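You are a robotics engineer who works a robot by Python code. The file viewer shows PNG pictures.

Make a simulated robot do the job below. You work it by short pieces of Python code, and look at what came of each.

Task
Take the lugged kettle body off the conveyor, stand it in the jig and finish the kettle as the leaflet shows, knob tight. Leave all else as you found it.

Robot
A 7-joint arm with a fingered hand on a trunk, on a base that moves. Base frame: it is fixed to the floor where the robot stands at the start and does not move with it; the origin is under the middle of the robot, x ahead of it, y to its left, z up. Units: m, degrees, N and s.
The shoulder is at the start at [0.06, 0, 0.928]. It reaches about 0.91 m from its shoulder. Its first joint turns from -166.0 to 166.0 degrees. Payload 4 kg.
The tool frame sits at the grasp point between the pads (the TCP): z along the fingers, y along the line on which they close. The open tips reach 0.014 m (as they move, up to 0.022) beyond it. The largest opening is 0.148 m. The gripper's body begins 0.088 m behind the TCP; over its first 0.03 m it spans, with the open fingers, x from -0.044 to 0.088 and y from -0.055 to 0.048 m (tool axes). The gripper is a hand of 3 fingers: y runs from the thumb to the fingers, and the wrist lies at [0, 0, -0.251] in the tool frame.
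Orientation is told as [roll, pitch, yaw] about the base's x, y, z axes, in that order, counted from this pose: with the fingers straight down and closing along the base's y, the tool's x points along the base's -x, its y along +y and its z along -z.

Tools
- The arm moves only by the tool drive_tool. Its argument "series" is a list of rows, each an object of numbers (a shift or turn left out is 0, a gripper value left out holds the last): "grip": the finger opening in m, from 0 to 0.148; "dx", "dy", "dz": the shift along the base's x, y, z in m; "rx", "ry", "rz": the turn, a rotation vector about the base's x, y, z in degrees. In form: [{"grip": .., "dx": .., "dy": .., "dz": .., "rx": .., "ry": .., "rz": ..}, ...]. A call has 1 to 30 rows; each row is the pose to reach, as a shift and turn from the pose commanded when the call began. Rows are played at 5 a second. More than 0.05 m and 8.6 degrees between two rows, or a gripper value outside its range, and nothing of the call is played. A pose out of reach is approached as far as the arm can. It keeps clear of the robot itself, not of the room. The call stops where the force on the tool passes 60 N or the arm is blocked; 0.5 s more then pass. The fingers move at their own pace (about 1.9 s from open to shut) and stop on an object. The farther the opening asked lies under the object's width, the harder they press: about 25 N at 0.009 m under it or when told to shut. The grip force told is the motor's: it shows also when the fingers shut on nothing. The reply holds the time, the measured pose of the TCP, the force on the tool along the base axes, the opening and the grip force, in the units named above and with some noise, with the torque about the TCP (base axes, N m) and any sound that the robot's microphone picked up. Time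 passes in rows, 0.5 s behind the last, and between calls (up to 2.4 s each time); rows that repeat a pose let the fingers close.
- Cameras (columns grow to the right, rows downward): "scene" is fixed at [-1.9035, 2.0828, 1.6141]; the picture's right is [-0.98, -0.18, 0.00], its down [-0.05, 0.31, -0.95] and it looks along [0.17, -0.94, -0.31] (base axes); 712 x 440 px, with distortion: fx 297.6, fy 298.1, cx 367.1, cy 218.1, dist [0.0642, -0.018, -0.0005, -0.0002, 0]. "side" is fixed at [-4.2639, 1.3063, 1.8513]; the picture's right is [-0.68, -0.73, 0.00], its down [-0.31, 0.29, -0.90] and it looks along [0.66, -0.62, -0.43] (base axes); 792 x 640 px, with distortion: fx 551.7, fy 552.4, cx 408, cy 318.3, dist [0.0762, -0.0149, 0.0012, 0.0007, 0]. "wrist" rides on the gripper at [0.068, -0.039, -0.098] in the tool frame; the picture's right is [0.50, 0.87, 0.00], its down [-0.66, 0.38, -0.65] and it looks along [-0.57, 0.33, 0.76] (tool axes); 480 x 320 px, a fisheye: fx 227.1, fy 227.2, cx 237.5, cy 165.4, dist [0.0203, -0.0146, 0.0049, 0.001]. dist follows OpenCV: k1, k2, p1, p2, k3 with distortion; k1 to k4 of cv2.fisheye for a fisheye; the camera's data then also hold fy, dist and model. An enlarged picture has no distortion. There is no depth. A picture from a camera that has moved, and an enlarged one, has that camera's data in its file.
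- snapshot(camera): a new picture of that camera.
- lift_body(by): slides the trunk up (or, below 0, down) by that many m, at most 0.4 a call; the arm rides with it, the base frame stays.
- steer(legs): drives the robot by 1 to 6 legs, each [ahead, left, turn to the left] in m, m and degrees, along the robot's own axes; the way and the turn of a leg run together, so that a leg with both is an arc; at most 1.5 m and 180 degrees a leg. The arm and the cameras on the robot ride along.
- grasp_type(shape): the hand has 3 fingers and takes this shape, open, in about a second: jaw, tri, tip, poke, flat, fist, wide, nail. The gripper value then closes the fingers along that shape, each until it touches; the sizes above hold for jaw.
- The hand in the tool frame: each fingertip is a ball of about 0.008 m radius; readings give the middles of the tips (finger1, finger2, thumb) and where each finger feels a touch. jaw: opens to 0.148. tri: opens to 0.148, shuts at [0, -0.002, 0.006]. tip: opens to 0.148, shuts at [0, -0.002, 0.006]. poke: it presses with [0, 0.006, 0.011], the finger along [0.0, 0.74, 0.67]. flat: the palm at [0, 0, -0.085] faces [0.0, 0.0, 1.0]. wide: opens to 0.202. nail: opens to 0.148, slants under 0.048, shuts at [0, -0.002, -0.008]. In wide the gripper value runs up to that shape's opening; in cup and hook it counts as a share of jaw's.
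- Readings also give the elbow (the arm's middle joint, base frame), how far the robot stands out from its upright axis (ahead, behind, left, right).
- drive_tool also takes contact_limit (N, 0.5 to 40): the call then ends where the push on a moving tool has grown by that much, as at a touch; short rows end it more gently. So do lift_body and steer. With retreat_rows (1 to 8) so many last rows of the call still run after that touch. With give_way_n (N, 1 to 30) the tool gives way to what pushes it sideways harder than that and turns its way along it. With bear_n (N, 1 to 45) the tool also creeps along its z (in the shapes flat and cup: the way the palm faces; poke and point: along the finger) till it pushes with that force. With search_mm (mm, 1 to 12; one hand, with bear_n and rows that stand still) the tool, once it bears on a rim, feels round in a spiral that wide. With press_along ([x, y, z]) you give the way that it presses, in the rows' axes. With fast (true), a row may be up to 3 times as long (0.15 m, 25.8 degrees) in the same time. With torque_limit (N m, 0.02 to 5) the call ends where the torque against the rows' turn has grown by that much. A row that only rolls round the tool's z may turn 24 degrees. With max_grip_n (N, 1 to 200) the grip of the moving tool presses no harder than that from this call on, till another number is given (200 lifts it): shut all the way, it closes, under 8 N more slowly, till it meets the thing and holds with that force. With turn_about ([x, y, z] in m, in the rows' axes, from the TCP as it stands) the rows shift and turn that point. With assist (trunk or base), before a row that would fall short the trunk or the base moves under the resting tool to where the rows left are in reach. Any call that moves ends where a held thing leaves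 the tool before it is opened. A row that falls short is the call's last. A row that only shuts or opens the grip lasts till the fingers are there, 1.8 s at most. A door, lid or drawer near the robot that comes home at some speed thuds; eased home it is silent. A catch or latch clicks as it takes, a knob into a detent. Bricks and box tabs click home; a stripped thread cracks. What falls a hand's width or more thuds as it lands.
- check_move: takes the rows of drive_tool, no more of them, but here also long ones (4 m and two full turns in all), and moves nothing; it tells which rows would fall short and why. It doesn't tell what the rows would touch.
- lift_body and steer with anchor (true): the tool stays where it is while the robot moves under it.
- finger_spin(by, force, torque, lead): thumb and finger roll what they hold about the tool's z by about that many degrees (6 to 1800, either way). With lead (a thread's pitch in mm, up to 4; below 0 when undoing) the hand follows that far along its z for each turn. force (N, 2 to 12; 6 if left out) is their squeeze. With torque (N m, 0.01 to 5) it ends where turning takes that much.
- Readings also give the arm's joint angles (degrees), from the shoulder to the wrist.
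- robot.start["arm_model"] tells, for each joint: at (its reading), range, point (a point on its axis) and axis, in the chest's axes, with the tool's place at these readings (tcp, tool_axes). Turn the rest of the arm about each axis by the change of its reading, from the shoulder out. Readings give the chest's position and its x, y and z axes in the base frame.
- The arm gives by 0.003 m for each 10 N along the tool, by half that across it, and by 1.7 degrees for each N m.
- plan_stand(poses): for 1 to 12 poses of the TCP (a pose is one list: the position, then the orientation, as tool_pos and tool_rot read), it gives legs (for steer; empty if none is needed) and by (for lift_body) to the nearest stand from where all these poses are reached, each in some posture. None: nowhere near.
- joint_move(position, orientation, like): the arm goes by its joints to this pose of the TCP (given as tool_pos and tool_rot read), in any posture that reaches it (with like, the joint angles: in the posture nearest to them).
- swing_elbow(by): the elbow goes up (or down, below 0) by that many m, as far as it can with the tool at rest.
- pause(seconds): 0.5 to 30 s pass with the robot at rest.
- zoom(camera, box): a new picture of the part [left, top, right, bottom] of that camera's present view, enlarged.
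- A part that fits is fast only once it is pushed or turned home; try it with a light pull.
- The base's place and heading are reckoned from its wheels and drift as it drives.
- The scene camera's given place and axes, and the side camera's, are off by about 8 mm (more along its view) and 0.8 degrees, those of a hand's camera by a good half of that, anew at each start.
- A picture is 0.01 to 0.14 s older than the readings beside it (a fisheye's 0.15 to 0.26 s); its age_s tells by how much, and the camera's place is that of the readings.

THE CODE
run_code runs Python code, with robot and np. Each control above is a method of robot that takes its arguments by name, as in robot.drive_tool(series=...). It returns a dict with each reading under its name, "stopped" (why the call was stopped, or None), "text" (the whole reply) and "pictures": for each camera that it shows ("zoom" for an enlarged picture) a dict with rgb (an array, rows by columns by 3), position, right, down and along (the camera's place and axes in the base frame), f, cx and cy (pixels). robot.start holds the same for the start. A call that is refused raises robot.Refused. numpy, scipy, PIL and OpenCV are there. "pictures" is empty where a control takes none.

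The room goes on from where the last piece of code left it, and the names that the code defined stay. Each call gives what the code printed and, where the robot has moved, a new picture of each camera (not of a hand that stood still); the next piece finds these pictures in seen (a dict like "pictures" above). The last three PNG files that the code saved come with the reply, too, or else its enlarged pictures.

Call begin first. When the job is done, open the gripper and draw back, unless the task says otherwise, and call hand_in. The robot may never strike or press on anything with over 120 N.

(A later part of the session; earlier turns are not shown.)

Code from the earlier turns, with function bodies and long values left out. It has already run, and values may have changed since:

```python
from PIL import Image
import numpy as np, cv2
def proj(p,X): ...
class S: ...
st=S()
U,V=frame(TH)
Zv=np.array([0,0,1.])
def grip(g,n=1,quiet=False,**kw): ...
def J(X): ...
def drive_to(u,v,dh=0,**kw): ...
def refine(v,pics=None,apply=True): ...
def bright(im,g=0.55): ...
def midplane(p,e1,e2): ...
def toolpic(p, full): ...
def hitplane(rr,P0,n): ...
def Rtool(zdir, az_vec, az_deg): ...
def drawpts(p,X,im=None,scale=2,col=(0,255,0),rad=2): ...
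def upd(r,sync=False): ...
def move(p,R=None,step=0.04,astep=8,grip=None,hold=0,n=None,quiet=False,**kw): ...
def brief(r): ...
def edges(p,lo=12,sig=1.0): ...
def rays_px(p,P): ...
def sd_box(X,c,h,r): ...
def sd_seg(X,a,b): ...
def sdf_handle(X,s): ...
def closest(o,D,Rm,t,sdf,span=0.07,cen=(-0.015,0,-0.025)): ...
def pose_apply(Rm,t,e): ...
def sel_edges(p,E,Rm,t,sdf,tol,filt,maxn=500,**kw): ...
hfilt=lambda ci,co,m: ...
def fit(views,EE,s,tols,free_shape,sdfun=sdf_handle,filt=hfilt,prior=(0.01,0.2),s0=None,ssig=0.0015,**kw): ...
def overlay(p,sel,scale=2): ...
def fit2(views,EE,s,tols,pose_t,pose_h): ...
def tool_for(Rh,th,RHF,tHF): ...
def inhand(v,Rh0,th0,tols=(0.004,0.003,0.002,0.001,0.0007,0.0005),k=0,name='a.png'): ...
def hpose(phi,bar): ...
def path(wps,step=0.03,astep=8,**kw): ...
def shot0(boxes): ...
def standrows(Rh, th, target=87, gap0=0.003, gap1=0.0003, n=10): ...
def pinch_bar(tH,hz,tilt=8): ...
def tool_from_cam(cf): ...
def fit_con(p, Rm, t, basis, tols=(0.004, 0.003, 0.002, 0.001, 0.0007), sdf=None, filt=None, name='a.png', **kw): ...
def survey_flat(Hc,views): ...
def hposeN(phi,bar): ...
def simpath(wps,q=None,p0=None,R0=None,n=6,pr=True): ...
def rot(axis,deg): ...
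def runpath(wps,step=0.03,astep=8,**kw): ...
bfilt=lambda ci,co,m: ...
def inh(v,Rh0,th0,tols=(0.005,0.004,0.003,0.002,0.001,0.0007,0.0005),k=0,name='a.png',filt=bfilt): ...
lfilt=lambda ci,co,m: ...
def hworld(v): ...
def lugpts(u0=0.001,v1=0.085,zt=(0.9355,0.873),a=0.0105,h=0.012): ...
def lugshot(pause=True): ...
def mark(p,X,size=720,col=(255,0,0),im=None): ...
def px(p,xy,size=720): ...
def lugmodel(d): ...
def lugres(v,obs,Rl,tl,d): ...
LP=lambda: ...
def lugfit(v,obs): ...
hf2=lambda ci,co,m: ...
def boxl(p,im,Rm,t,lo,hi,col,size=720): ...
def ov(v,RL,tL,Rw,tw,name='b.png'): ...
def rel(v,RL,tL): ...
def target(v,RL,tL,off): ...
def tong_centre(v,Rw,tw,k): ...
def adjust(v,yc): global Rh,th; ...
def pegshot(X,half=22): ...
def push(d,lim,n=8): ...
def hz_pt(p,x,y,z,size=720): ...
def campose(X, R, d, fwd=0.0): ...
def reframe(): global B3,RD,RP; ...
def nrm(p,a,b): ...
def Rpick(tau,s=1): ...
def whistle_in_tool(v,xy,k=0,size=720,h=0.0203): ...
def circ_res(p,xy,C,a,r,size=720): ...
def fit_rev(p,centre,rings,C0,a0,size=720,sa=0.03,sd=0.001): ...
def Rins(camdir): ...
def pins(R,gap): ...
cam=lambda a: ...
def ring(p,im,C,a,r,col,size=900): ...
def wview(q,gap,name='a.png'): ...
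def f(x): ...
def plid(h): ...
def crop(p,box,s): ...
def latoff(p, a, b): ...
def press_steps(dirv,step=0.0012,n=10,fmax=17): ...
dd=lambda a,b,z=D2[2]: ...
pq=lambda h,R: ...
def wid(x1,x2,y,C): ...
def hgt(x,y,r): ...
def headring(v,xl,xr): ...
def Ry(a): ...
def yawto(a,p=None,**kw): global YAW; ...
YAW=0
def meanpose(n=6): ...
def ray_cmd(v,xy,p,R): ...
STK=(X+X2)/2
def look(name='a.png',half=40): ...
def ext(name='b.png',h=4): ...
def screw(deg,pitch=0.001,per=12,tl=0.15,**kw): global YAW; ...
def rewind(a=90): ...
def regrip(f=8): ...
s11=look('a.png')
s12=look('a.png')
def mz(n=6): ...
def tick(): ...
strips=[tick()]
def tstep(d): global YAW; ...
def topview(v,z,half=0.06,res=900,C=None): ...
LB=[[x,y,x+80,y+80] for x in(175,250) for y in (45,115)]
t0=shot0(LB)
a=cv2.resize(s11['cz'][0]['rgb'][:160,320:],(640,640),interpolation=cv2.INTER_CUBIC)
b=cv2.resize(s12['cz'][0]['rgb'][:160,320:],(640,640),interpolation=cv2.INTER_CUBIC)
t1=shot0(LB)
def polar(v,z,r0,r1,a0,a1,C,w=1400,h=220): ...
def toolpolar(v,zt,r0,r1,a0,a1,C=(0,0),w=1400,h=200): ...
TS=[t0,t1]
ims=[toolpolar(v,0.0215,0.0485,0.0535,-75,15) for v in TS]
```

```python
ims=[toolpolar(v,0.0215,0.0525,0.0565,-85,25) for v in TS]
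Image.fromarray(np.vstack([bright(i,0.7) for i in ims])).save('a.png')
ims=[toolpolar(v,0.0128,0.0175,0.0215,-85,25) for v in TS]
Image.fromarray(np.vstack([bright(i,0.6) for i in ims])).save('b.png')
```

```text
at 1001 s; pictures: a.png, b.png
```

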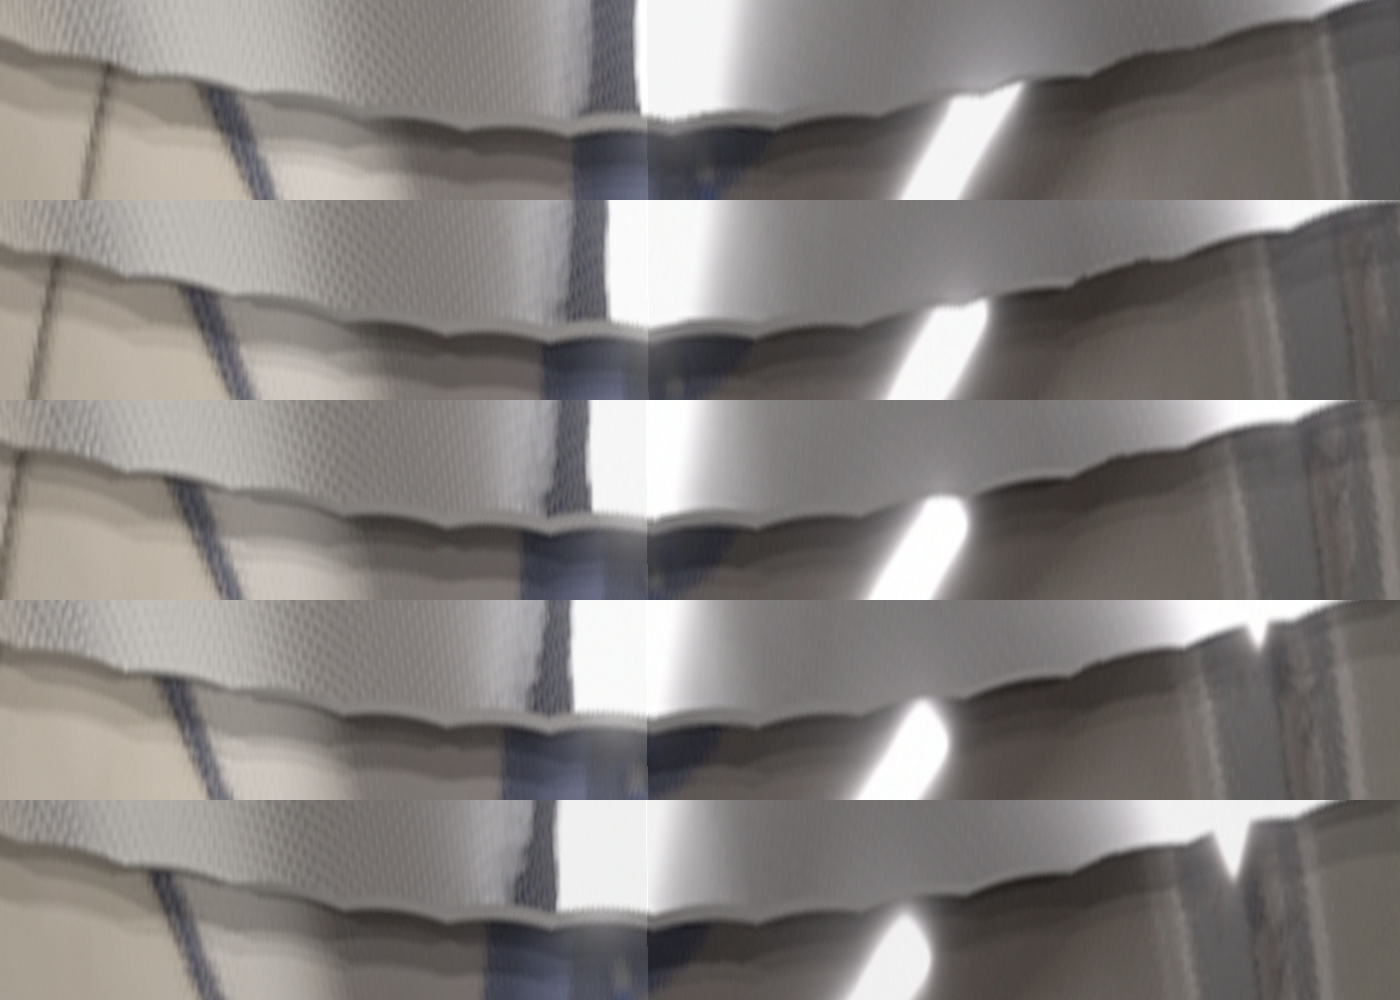

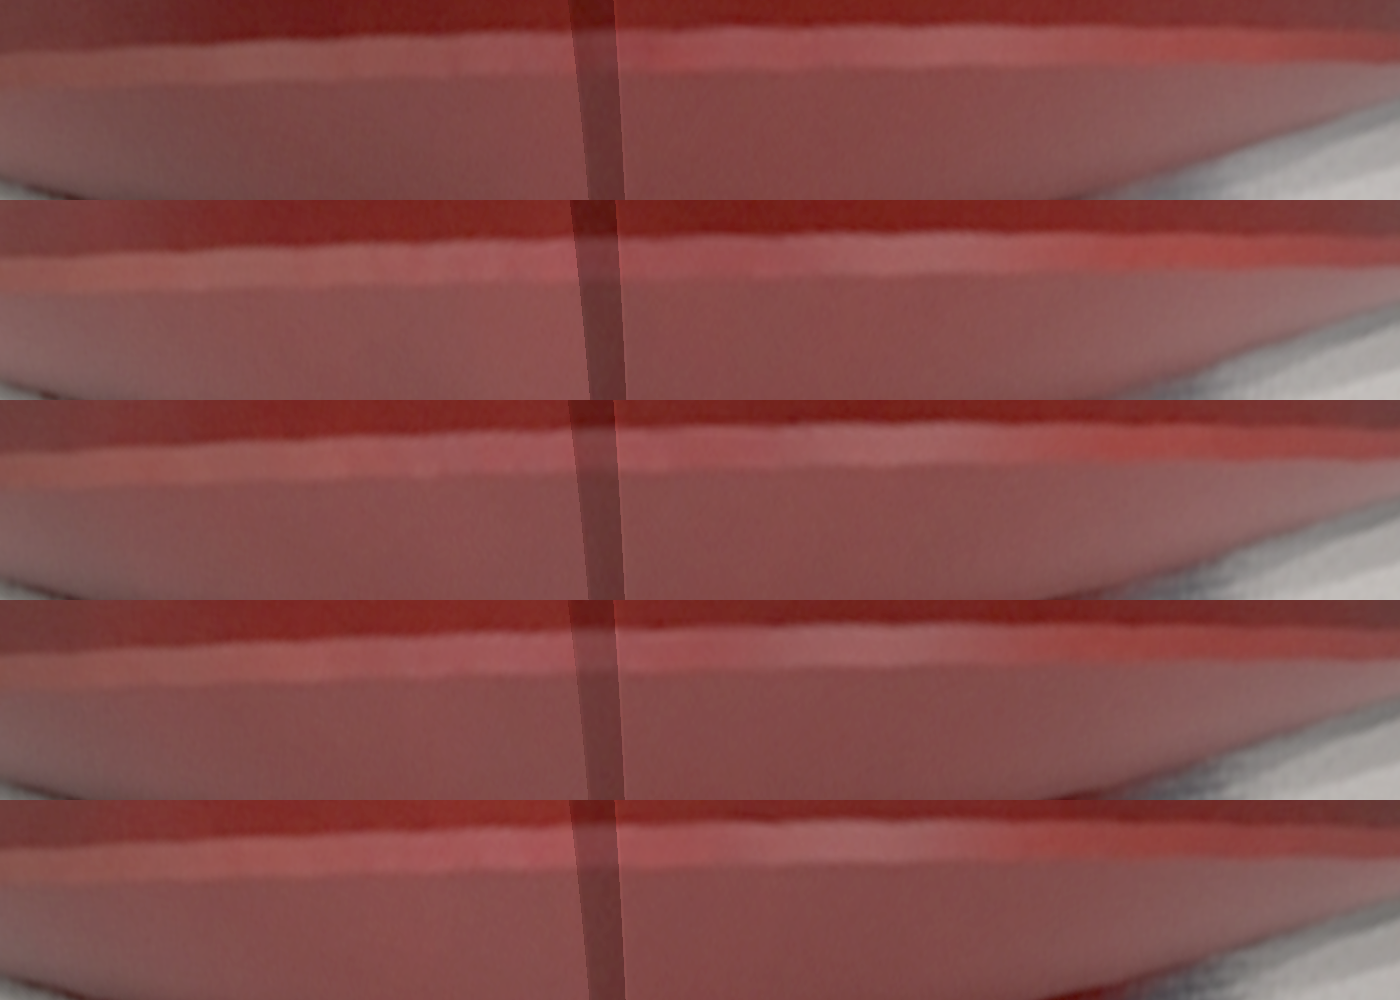

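```python
r=press_steps(-Zv,0.001,8,fmax=11)
print(mz(3));tA=shot0(LB);strips=[tick()];TS=[tA]
for i in range(4):
    t,h=tstep(3);TS.append(shot0(LB))
    if t>0.33 or h: break
ims=[toolpolar(v,0.0205,0.051,0.057,-85,25) for v in TS]
Image.fromarray(np.vstack([bright(i,0.7) for i in ims])).save('a.png')
Image.fromarray(np.vstack(strips[-5:])).save('b.png');ext('c.png')
```

```text
[0.001  0.0006 1.0105] [ 1.4 -1.3  3.4] 24.0 0.0256 [] None
[0.001  0.0008 1.0103] [ 0.4 -2.5  5.8] 24.1 0.0265 [] None
[ 0.0003 -0.      1.0096] [ 1.5 -3.4  7.8] 23.5 0.0266 [] None
[ 0.0004 -0.0001  1.0095] [-0.3 -2.8  8.9] 23.7 0.0262 [] None
[ 0.0004 -0.0001  1.0092] [-0.4 -3.3 10.5] 24.5 0.0267 [] None
[0.0006 0.0002 1.0111] [-0.6 -2.6 13. ] 23.8 0.027 [] None
(array([0.001, 0.042, 0.113]), array([-0.3, -3.2, 12.8]), 23.8, -37.0)
-29.5 (array([0.034, 0.057, 0.175]), array([ 0. , -3.9, 13.5]), 24.0, -39.8) [] None
-32.5 (array([0.032, 0.023, 0.208]), array([-0.6, -3.5, 13.6]), 24.0, -42.6) [] None
-35.5 (array([0.035, 0.001, 0.2  ]), array([ 0.8, -3.6, 11.8]), 24.5, -45.7) [] None
-38.5 (array([ 0.041, -0.025,  0.19 ]), array([-0.1, -3.7, 11.1]), 23.7, -48.7) [] None
(443, 712, 3) 4849.6
(639, 792, 3) 8812.4
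at 1019 s; pictures: scene, wrist, side, a.png, b.png, c.png
```

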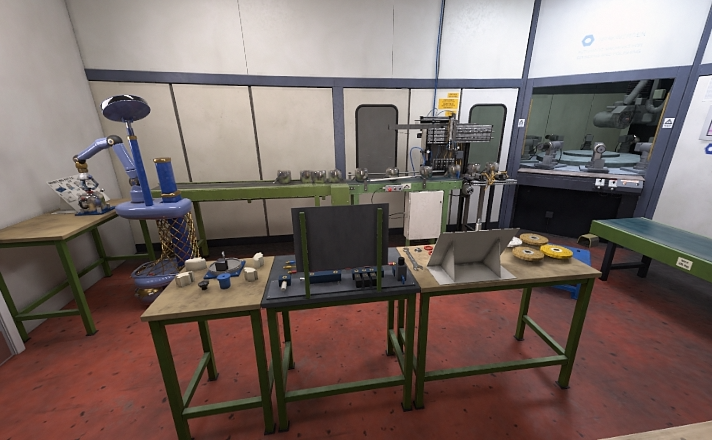

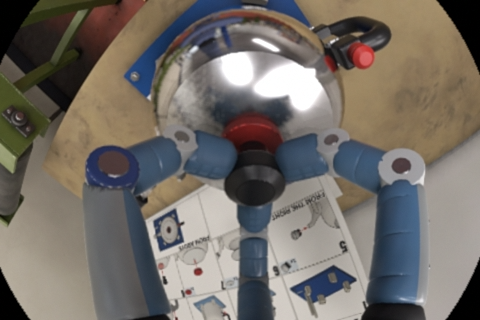

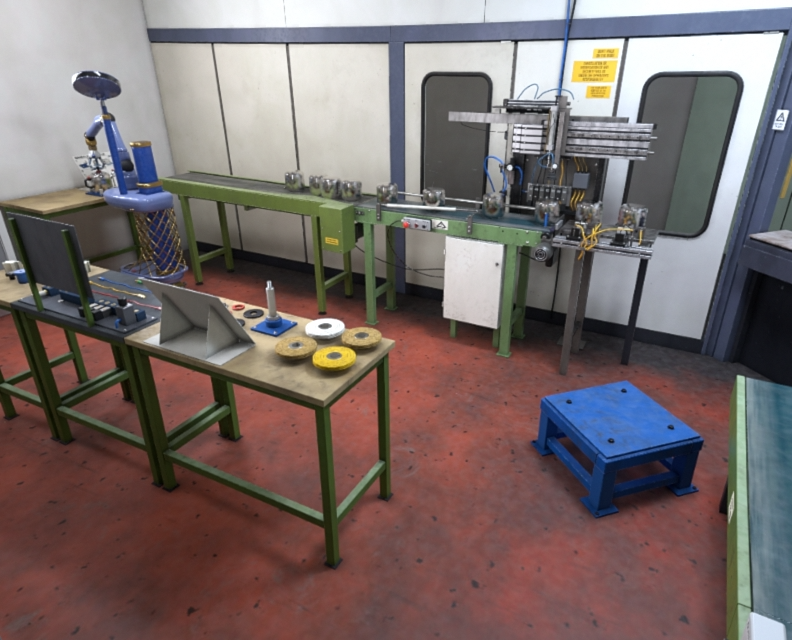

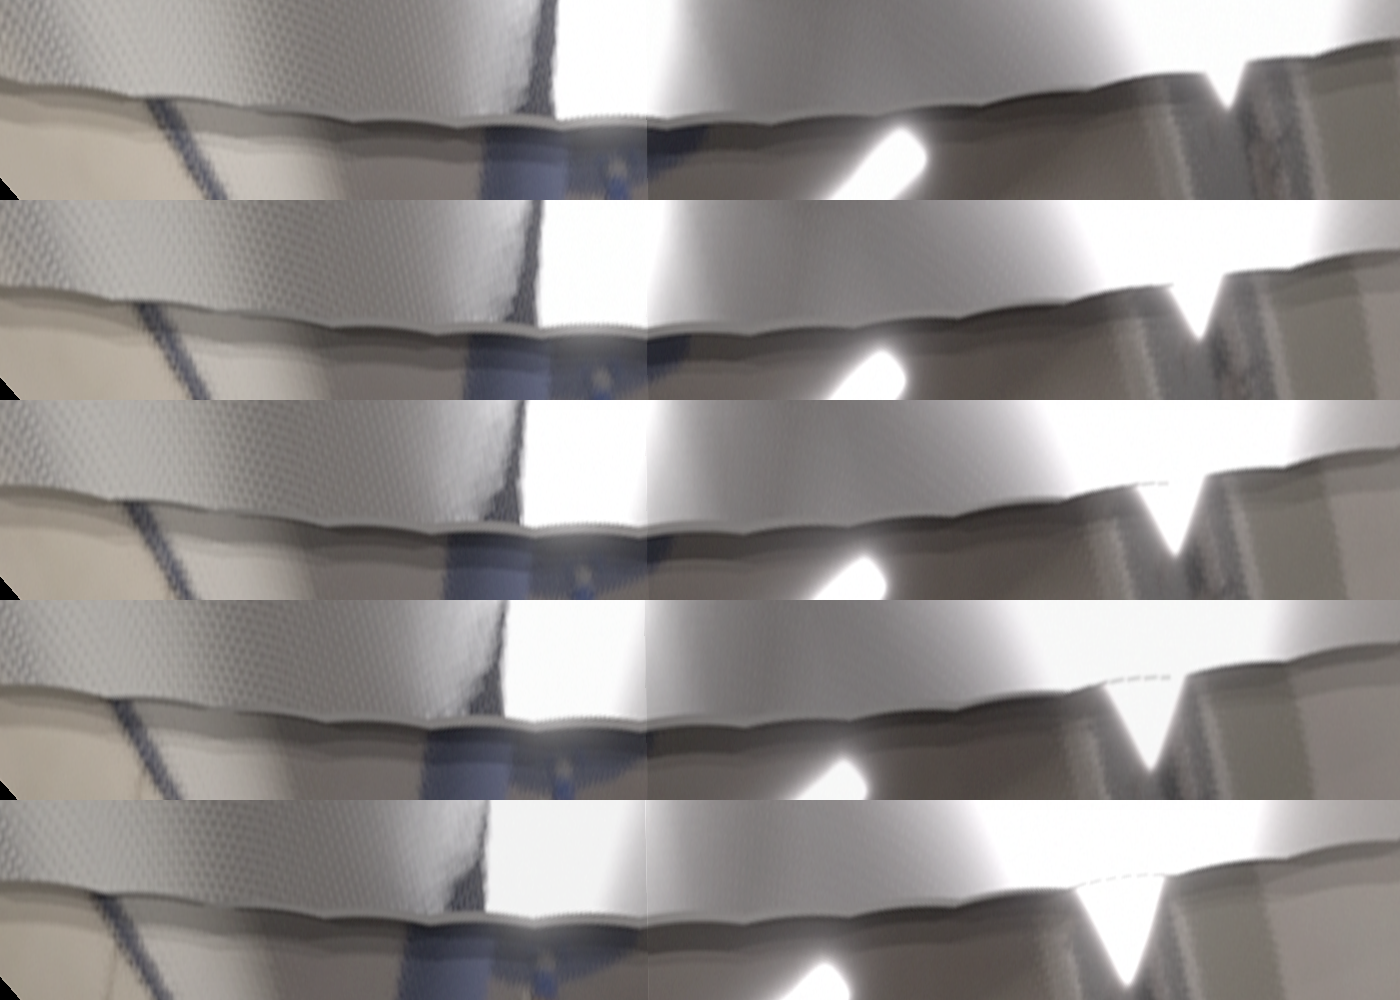

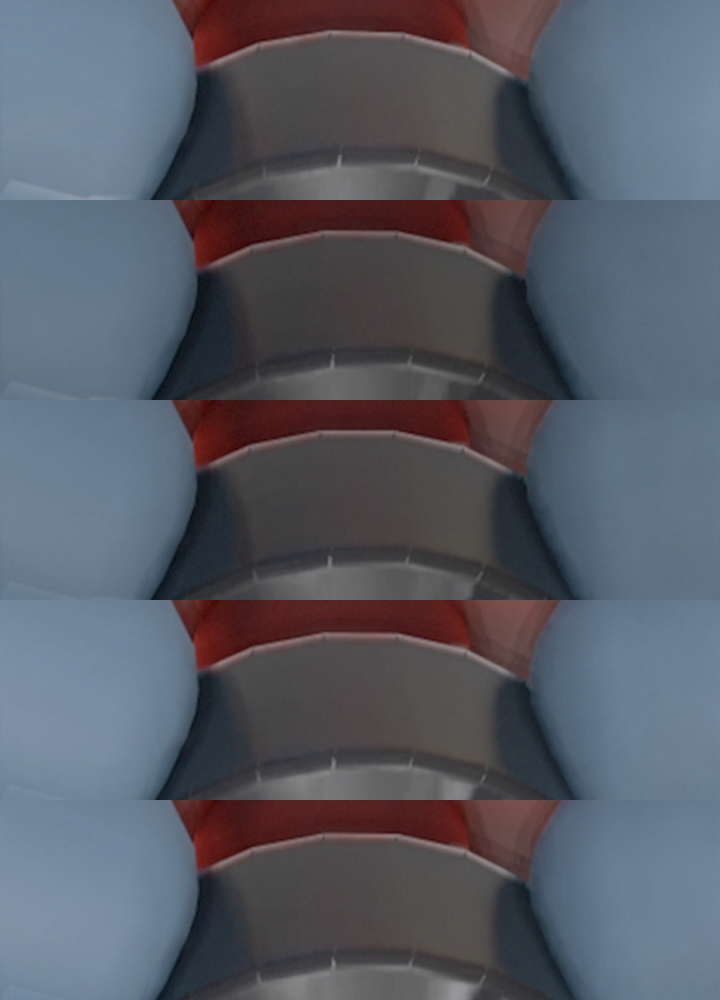

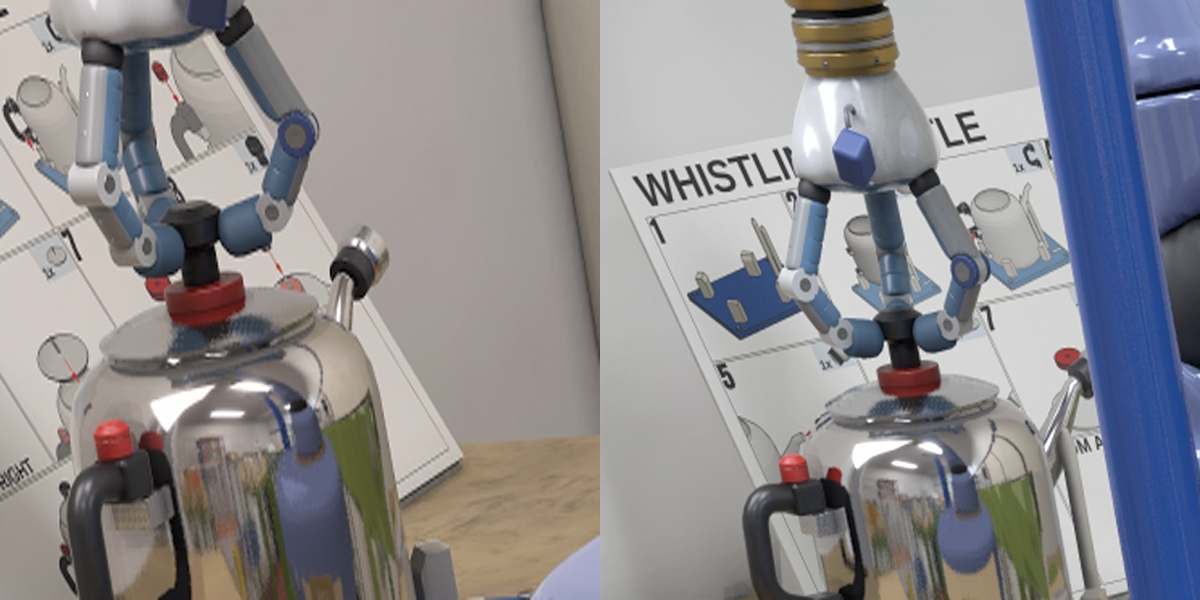

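```python
r=move(st.p+Zv*0.0045,st.R,n=3,hold=2)
def rimphase(v,zt=0.021):
    im=toolpolar(v,zt,0.050,0.058,-60,-5,w=1100,h=260).astype(float).mean(2)
    return im
def qstep(d):
    global YAW
    r=robot.drive_tool(series=[dict(rz=-d/2),dict(rz=-d)]);st.last=r;YAW-=d;st.R=Ry(YAW)
    h=[l for l in r['text'].split('\n') if 'heard' in l or 'sound' in l]
    m0=r['moment'][2];m=mz(2);print(YAW,m0,m,h,r['stopped']);return m[0][2],h
TS=[shot0(LB)]
for i in range(9):
    t,h=qstep(-6);TS.append(shot0(LB))
    if h: break
ims=[toolpolar(v,0.021,0.051,0.057,-85,25,h=110) for v in TS]
Image.fromarray(np.vstack([bright(i,0.7) for i in ims])).save('a.png')
```

```text
t 1020.1 J [0.0005 0.0005 1.0123] rot [0.2, 0.1, -48.7] F(uvz) [ 2.  -3.6  1.3] M [0.02 0.   0.17] gap 0.0263 gf 23.7 ('touch', [[0.012, 0.0074, -0.0104], [-0.0135, 0.0074, -0.0105], [0.0003, -0.0155, -0.0102]])
-32.5 0.04 (array([-0.019, -0.025, -0.035]), array([-0.6, -0.9,  3.2]), 23.8, -43.3) [] None
-26.5 -0.1 (array([-0.003,  0.006, -0.14 ]), array([ 0.3, -0.3,  5.5]), 23.7, -37.3) [] None
-20.5 -0.24 (array([ 0.007,  0.035, -0.255]), array([ 0.2, -0.4,  3.4]), 23.5, -31.6) [] None
-14.5 -0.25 (array([ 0.002,  0.036, -0.23 ]), array([ 0.1, -0.7,  3.6]), 24.0, -25.7) [] None
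-8.5 -0.26 (array([ 0.023,  0.05 , -0.25 ]), array([-0.1, -0.5,  6.2]), 24.2, -19.4) [] None
-2.5 -0.22 (array([ 0.021,  0.045, -0.225]), array([ 0.1, -0.6,  6. ]), 24.7, -13.4) [] None
3.5 -0.2 (array([ 0.011,  0.06 , -0.2  ]), array([ 0.3, -0.3,  5.9]), 24.3, -7.2) [] None
9.5 -0.18 (array([-0.028,  0.026, -0.2  ]), array([ 0.1, -0.4,  6.1]), 24.6, -1.5) [] None
15.5 -0.16 (array([ 0.014, -0.005, -0.18 ]), array([ 0. , -0.4,  3.6]), 23.6, 4.5) [] None
at 1037 s; pictures: scene, wrist, side, a.png
```

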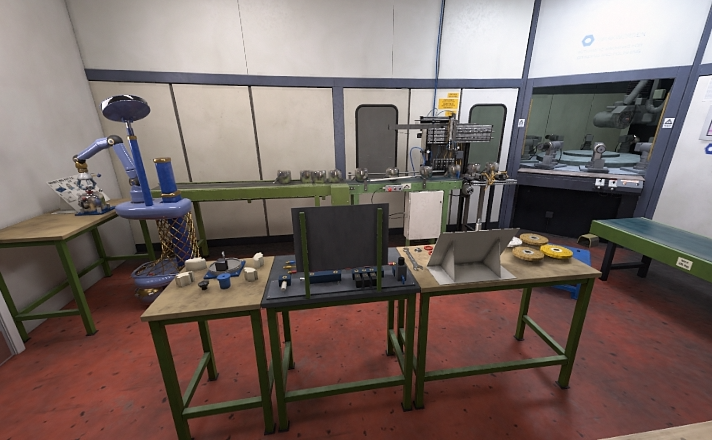

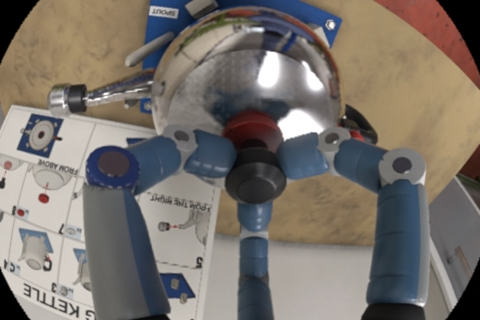

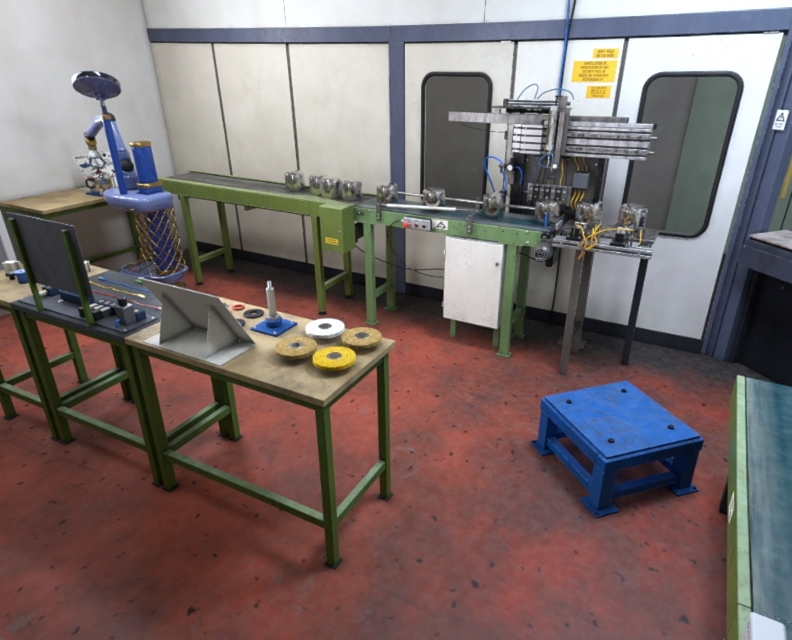

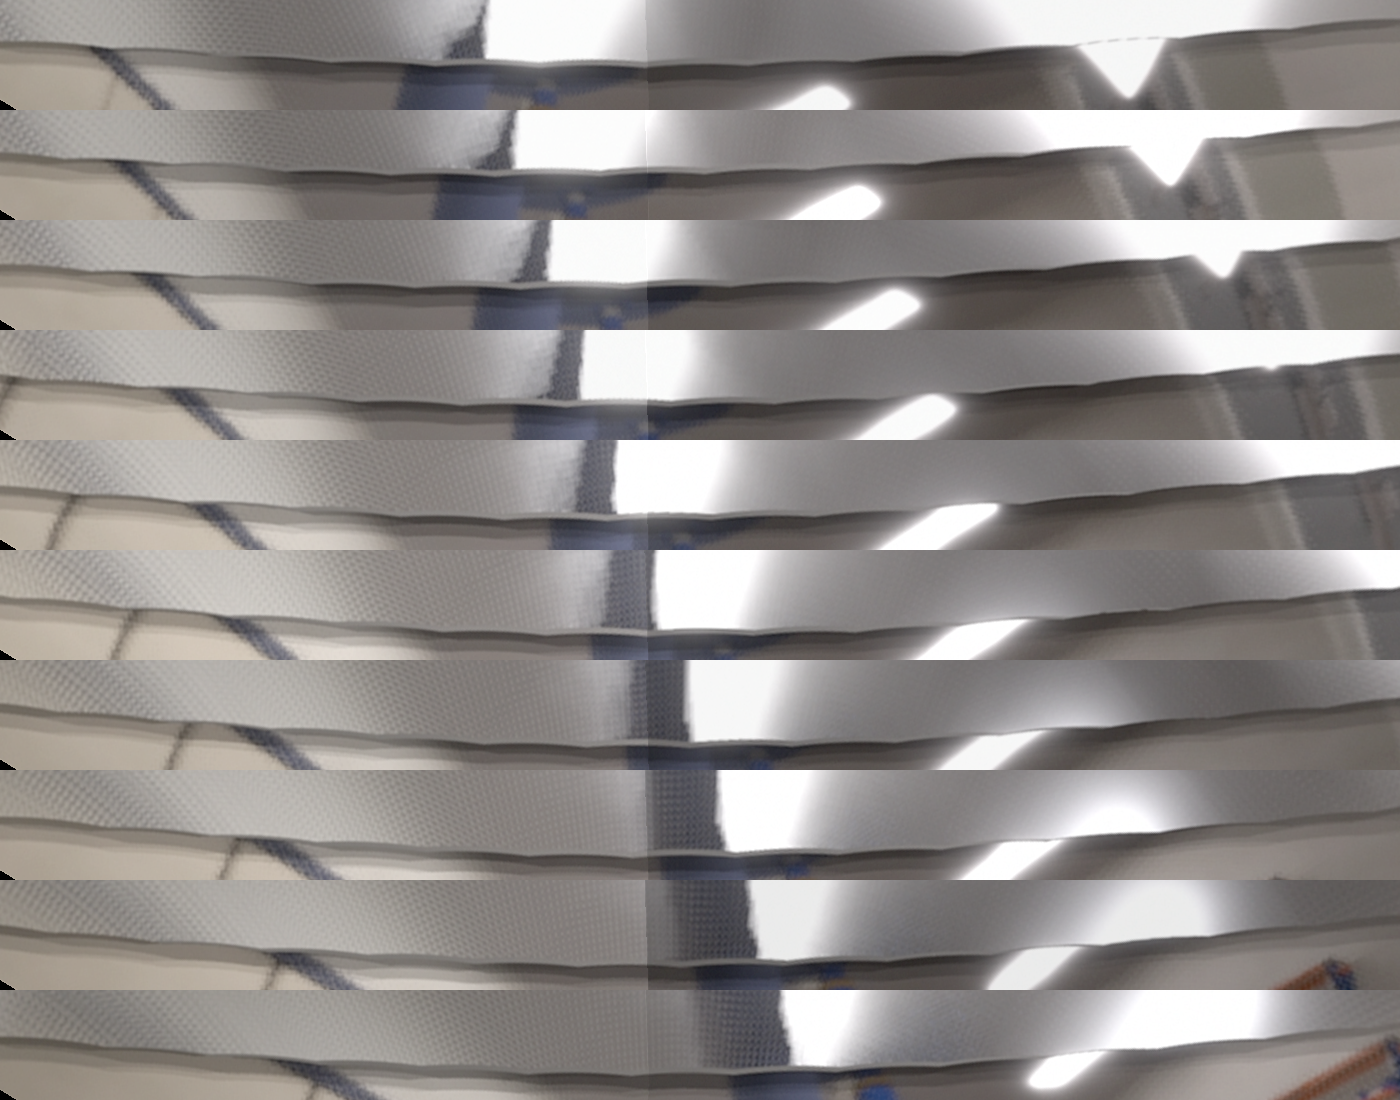

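```python
r=move(st.p+Zv*0.0005,st.R,n=1,hold=1,quiet=True)
TS=[shot0(LB)]
for i in range(12):
    t,h=qstep(6);TS.append(shot0(LB))
    if h or t>0.34: break
ims=[toolpolar(v,0.021,0.052,0.056,-65,5,h=90) for v in TS]
Image.fromarray(np.vstack([bright(i,0.7) for i in ims])).save('a.png')
```

```text
9.5 -0.02 (array([-0.013,  0.052, -0.02 ]), array([ 1.1, -0.9,  3.6]), 23.9, -0.9) [] None
3.5 0.13 (array([0.01 , 0.012, 0.13 ]), array([-0.1, -0.8,  3.6]), 23.8, -6.7) [] None
-2.5 0.18 (array([0.011, 0.001, 0.215]), array([-0.3, -1. ,  3.4]), 23.9, -12.3) [] None
-8.5 0.23 (array([-0.008, -0.024,  0.21 ]), array([ 0.2, -0.3,  3.6]), 24.4, -18.7) [] None
-14.5 0.24 (array([-0.009, -0.039,  0.25 ]), array([-0.2, -0.8,  3.3]), 24.3, -24.6) [] None
-20.5 0.29 (array([-0.009, -0.039,  0.21 ]), array([-0.2, -0.7,  3.5]), 23.5, -30.3) [] None
-26.5 0.33 (array([-0.016, -0.031,  0.185]), array([-0. , -0.4,  3.5]), 23.9, -36.6) [] None
-32.5 0.33 (array([-0.01 , -0.044,  0.2  ]), array([-2.4, -0.9,  3.3]), 24.1, -42.6) [] None
-38.5 0.29 (array([-0.003, -0.009,  0.21 ]), array([-0.7, -0.4,  3.8]), 24.1, -48.6) [] None
-44.5 0.32 (array([-0.024,  0.008,  0.23 ]), array([-0.1, -0.6,  3.8]), 23.6, -54.4) [] None
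-50.5 0.33 (array([0.03, 0.01, 0.23]), array([-0.5, -3.1,  6. ]), 24.1, -60.6) [] None
-56.5 0.33 (array([ 0.021, -0.002,  0.28 ]), array([-0.2, -1.2,  3.1]), 23.9, -66.6) [] None
at 1059 s; pictures: scene, wrist, side, a.png
```

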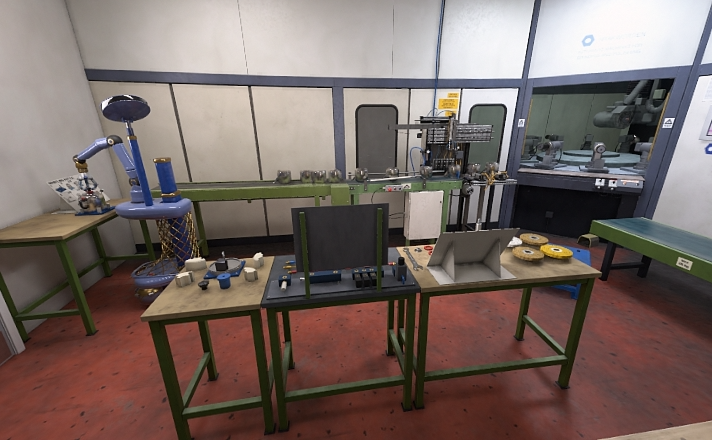

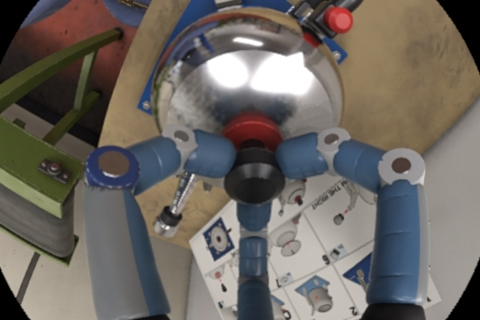

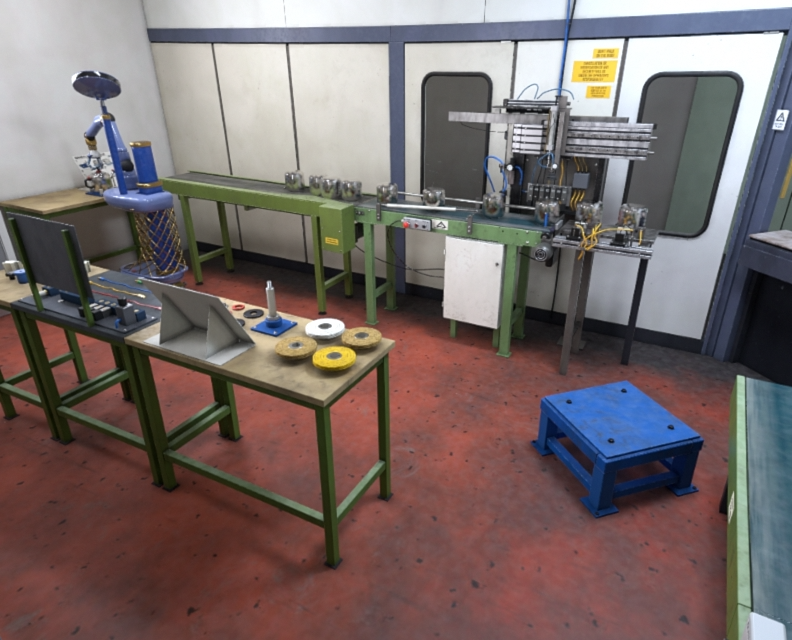

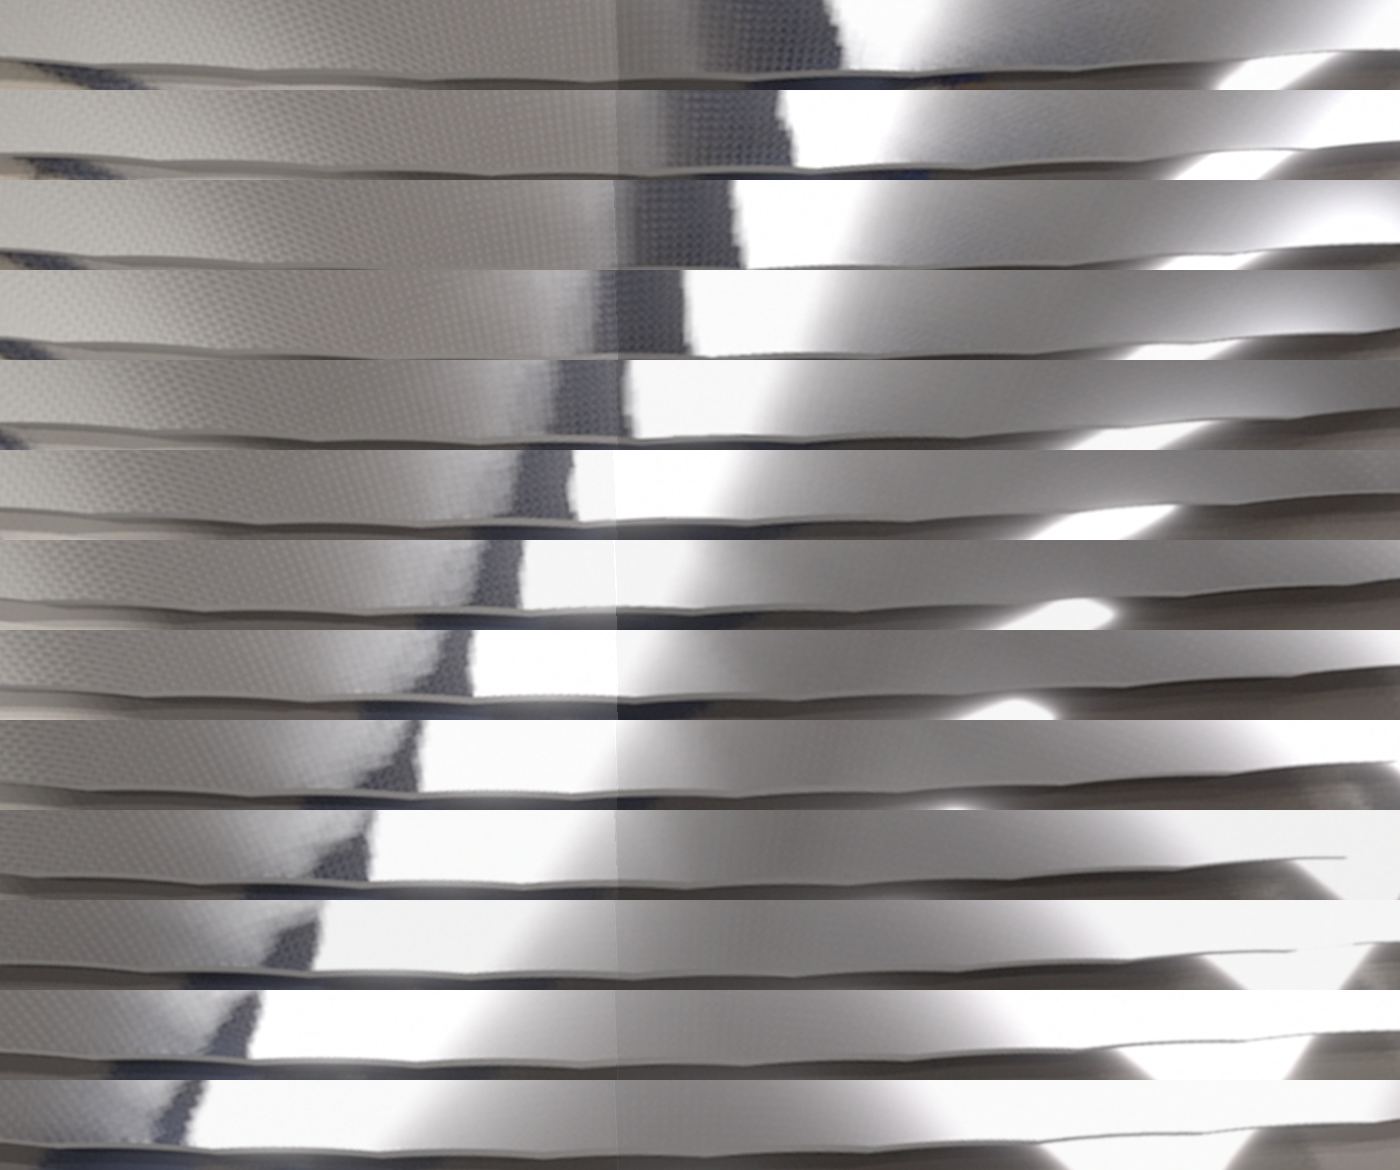

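```python
ims=[toolpolar(v,-0.0138,0.0125,0.0165,-75,15,h=80) for v in TS]
Image.fromarray(np.vstack([bright(i,0.5) for i in ims])).save('a.png')
```

```text
at 1059 s; pictures: a.png
```

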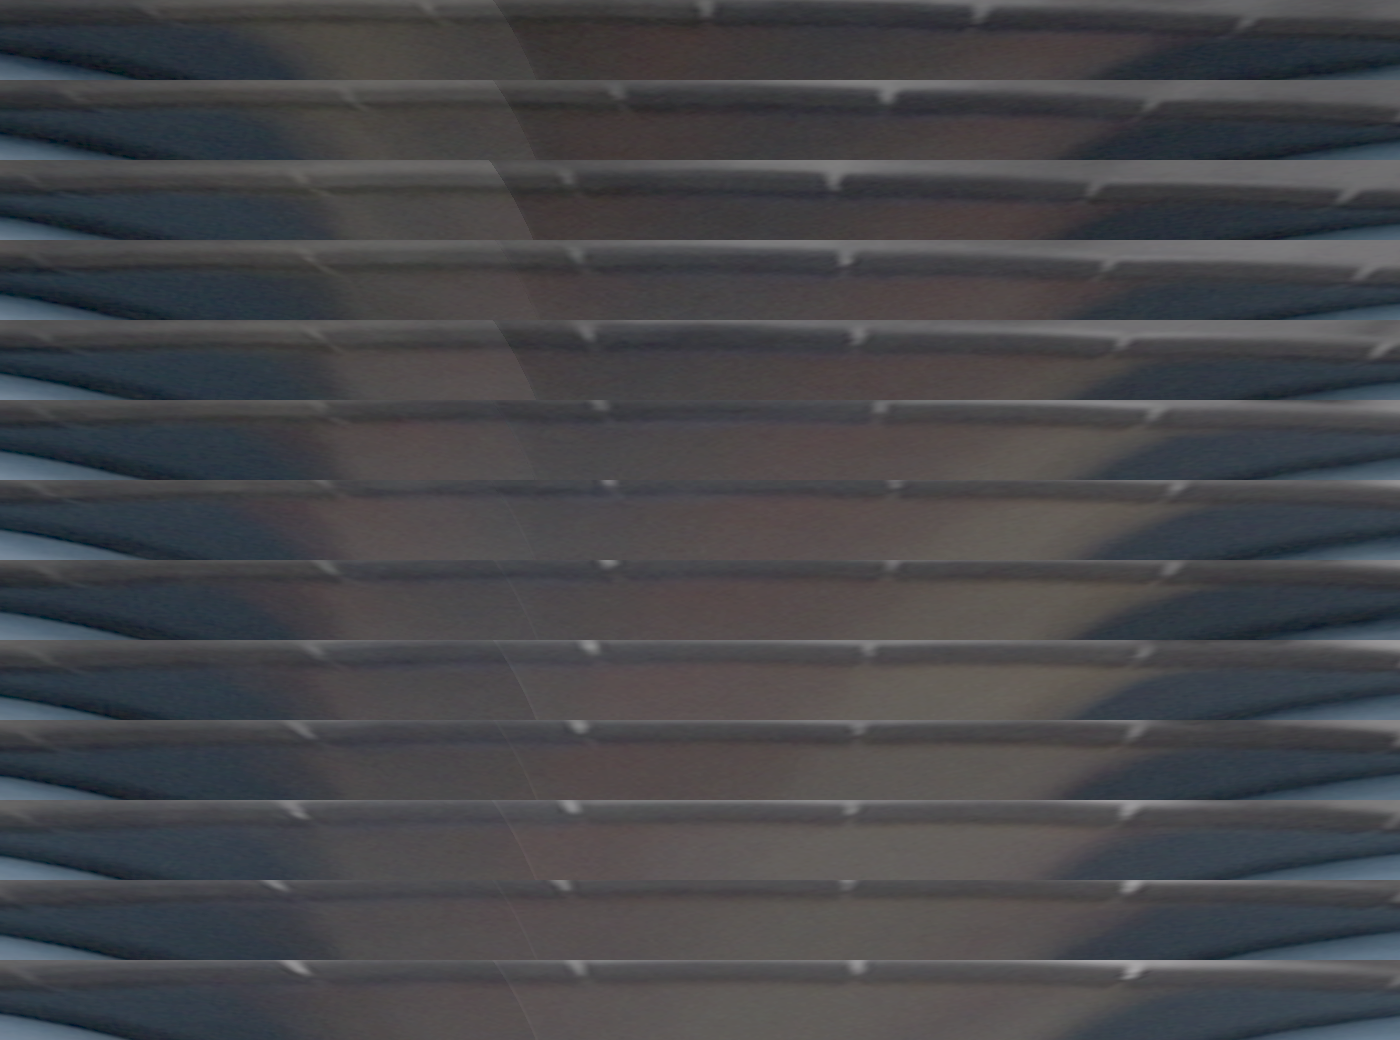

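```python
t,h=qstep(-5)
r=move(st.p+Zv*0.0008,st.R,n=1,hold=1,quiet=True)
r=grip(0.042,n=2,quiet=True)
TS=[shot0(LB)]
for d in (2,2,2,3,3,6,6):
    r=robot.drive_tool(series=[dict(rz=-d/2),dict(rz=-d)]);YAW-=d;st.R=Ry(YAW);st.last=robot.pause(seconds=0.5);print(YAW,st.last['tool_rot']);TS.append(shot0(LB))
ims=[toolpolar(v,0.021,0.051,0.058,-65,5,h=140) for v in TS]
Image.fromarray(np.vstack([bright(i,0.7) for i in ims])).save('a.png')
```

```text
-51.5 0.12 (array([-0.041, -0.012,  0.1  ]), array([0.1, 1.6, 3.4]), 24.2, -62.0) [] None
-53.5 [0.2, -0.1, -63.8]
-55.5 [0.1, -0.1, -65.8]
-57.5 [0.2, 0.0, -67.8]
-60.5 [0.2, 0.0, -71.2]
-63.5 [0.3, -0.1, -74.1]
-69.5 [0.2, -0.1, -79.8]
-75.5 [0.1, 0.0, -85.9]
at 1071 s; pictures: scene, wrist, side, a.png
```

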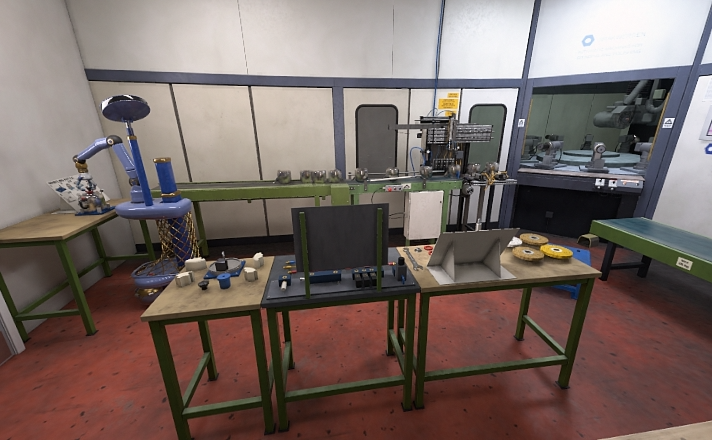

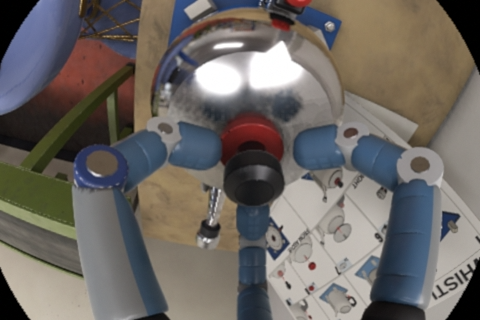

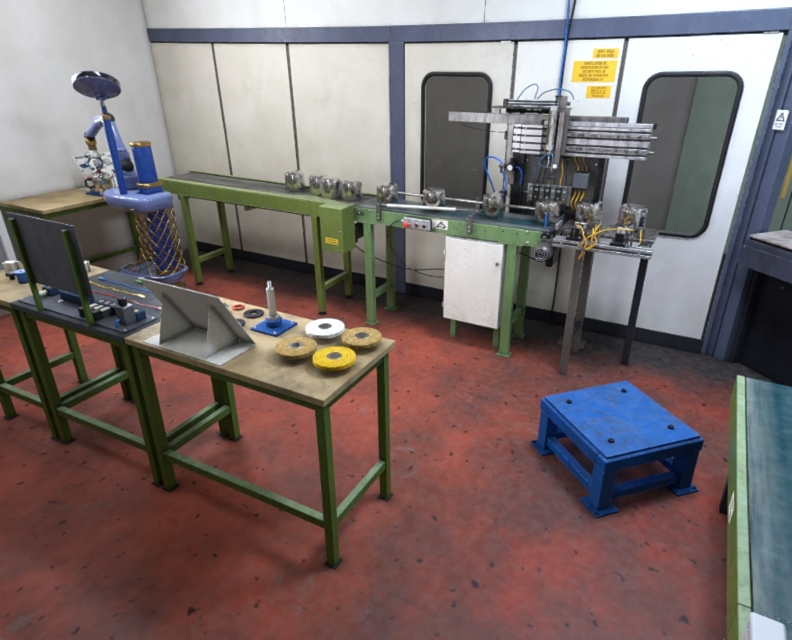

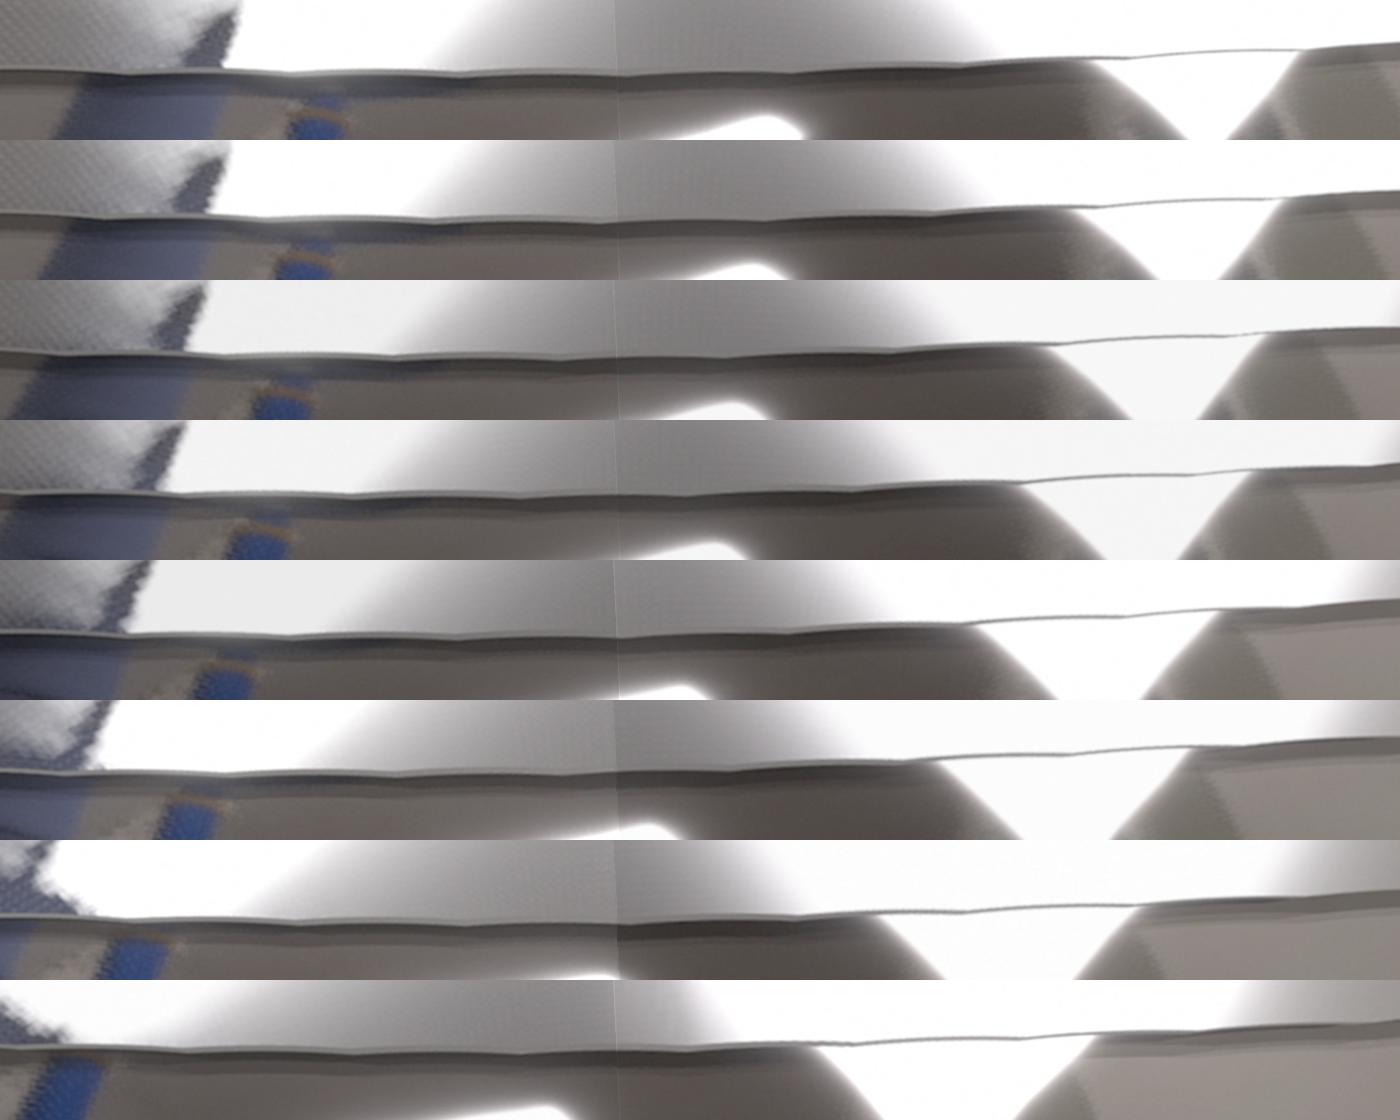

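```python
r=yawto(60)
s15=look('a.png')
print(J(st.p))
```

```text
t 1074.1 J [0.0002 0.0005 1.009 ] rot [0.3, 0.0, 50.0] F(uvz) [ 0.2 -0.2 -0.3] M [-0.03 -0.01  0.  ] gap 0.0416 gf 0.1
[12.1, 8.9, 8.3, 113.6, -1.3, 57.8, -123.4]
cam tool [0.0001 0.0002 1.0105]
[-0.0006 -0.0003  1.0099]
at 1075 s; pictures: scene, wrist, side, a.png
```

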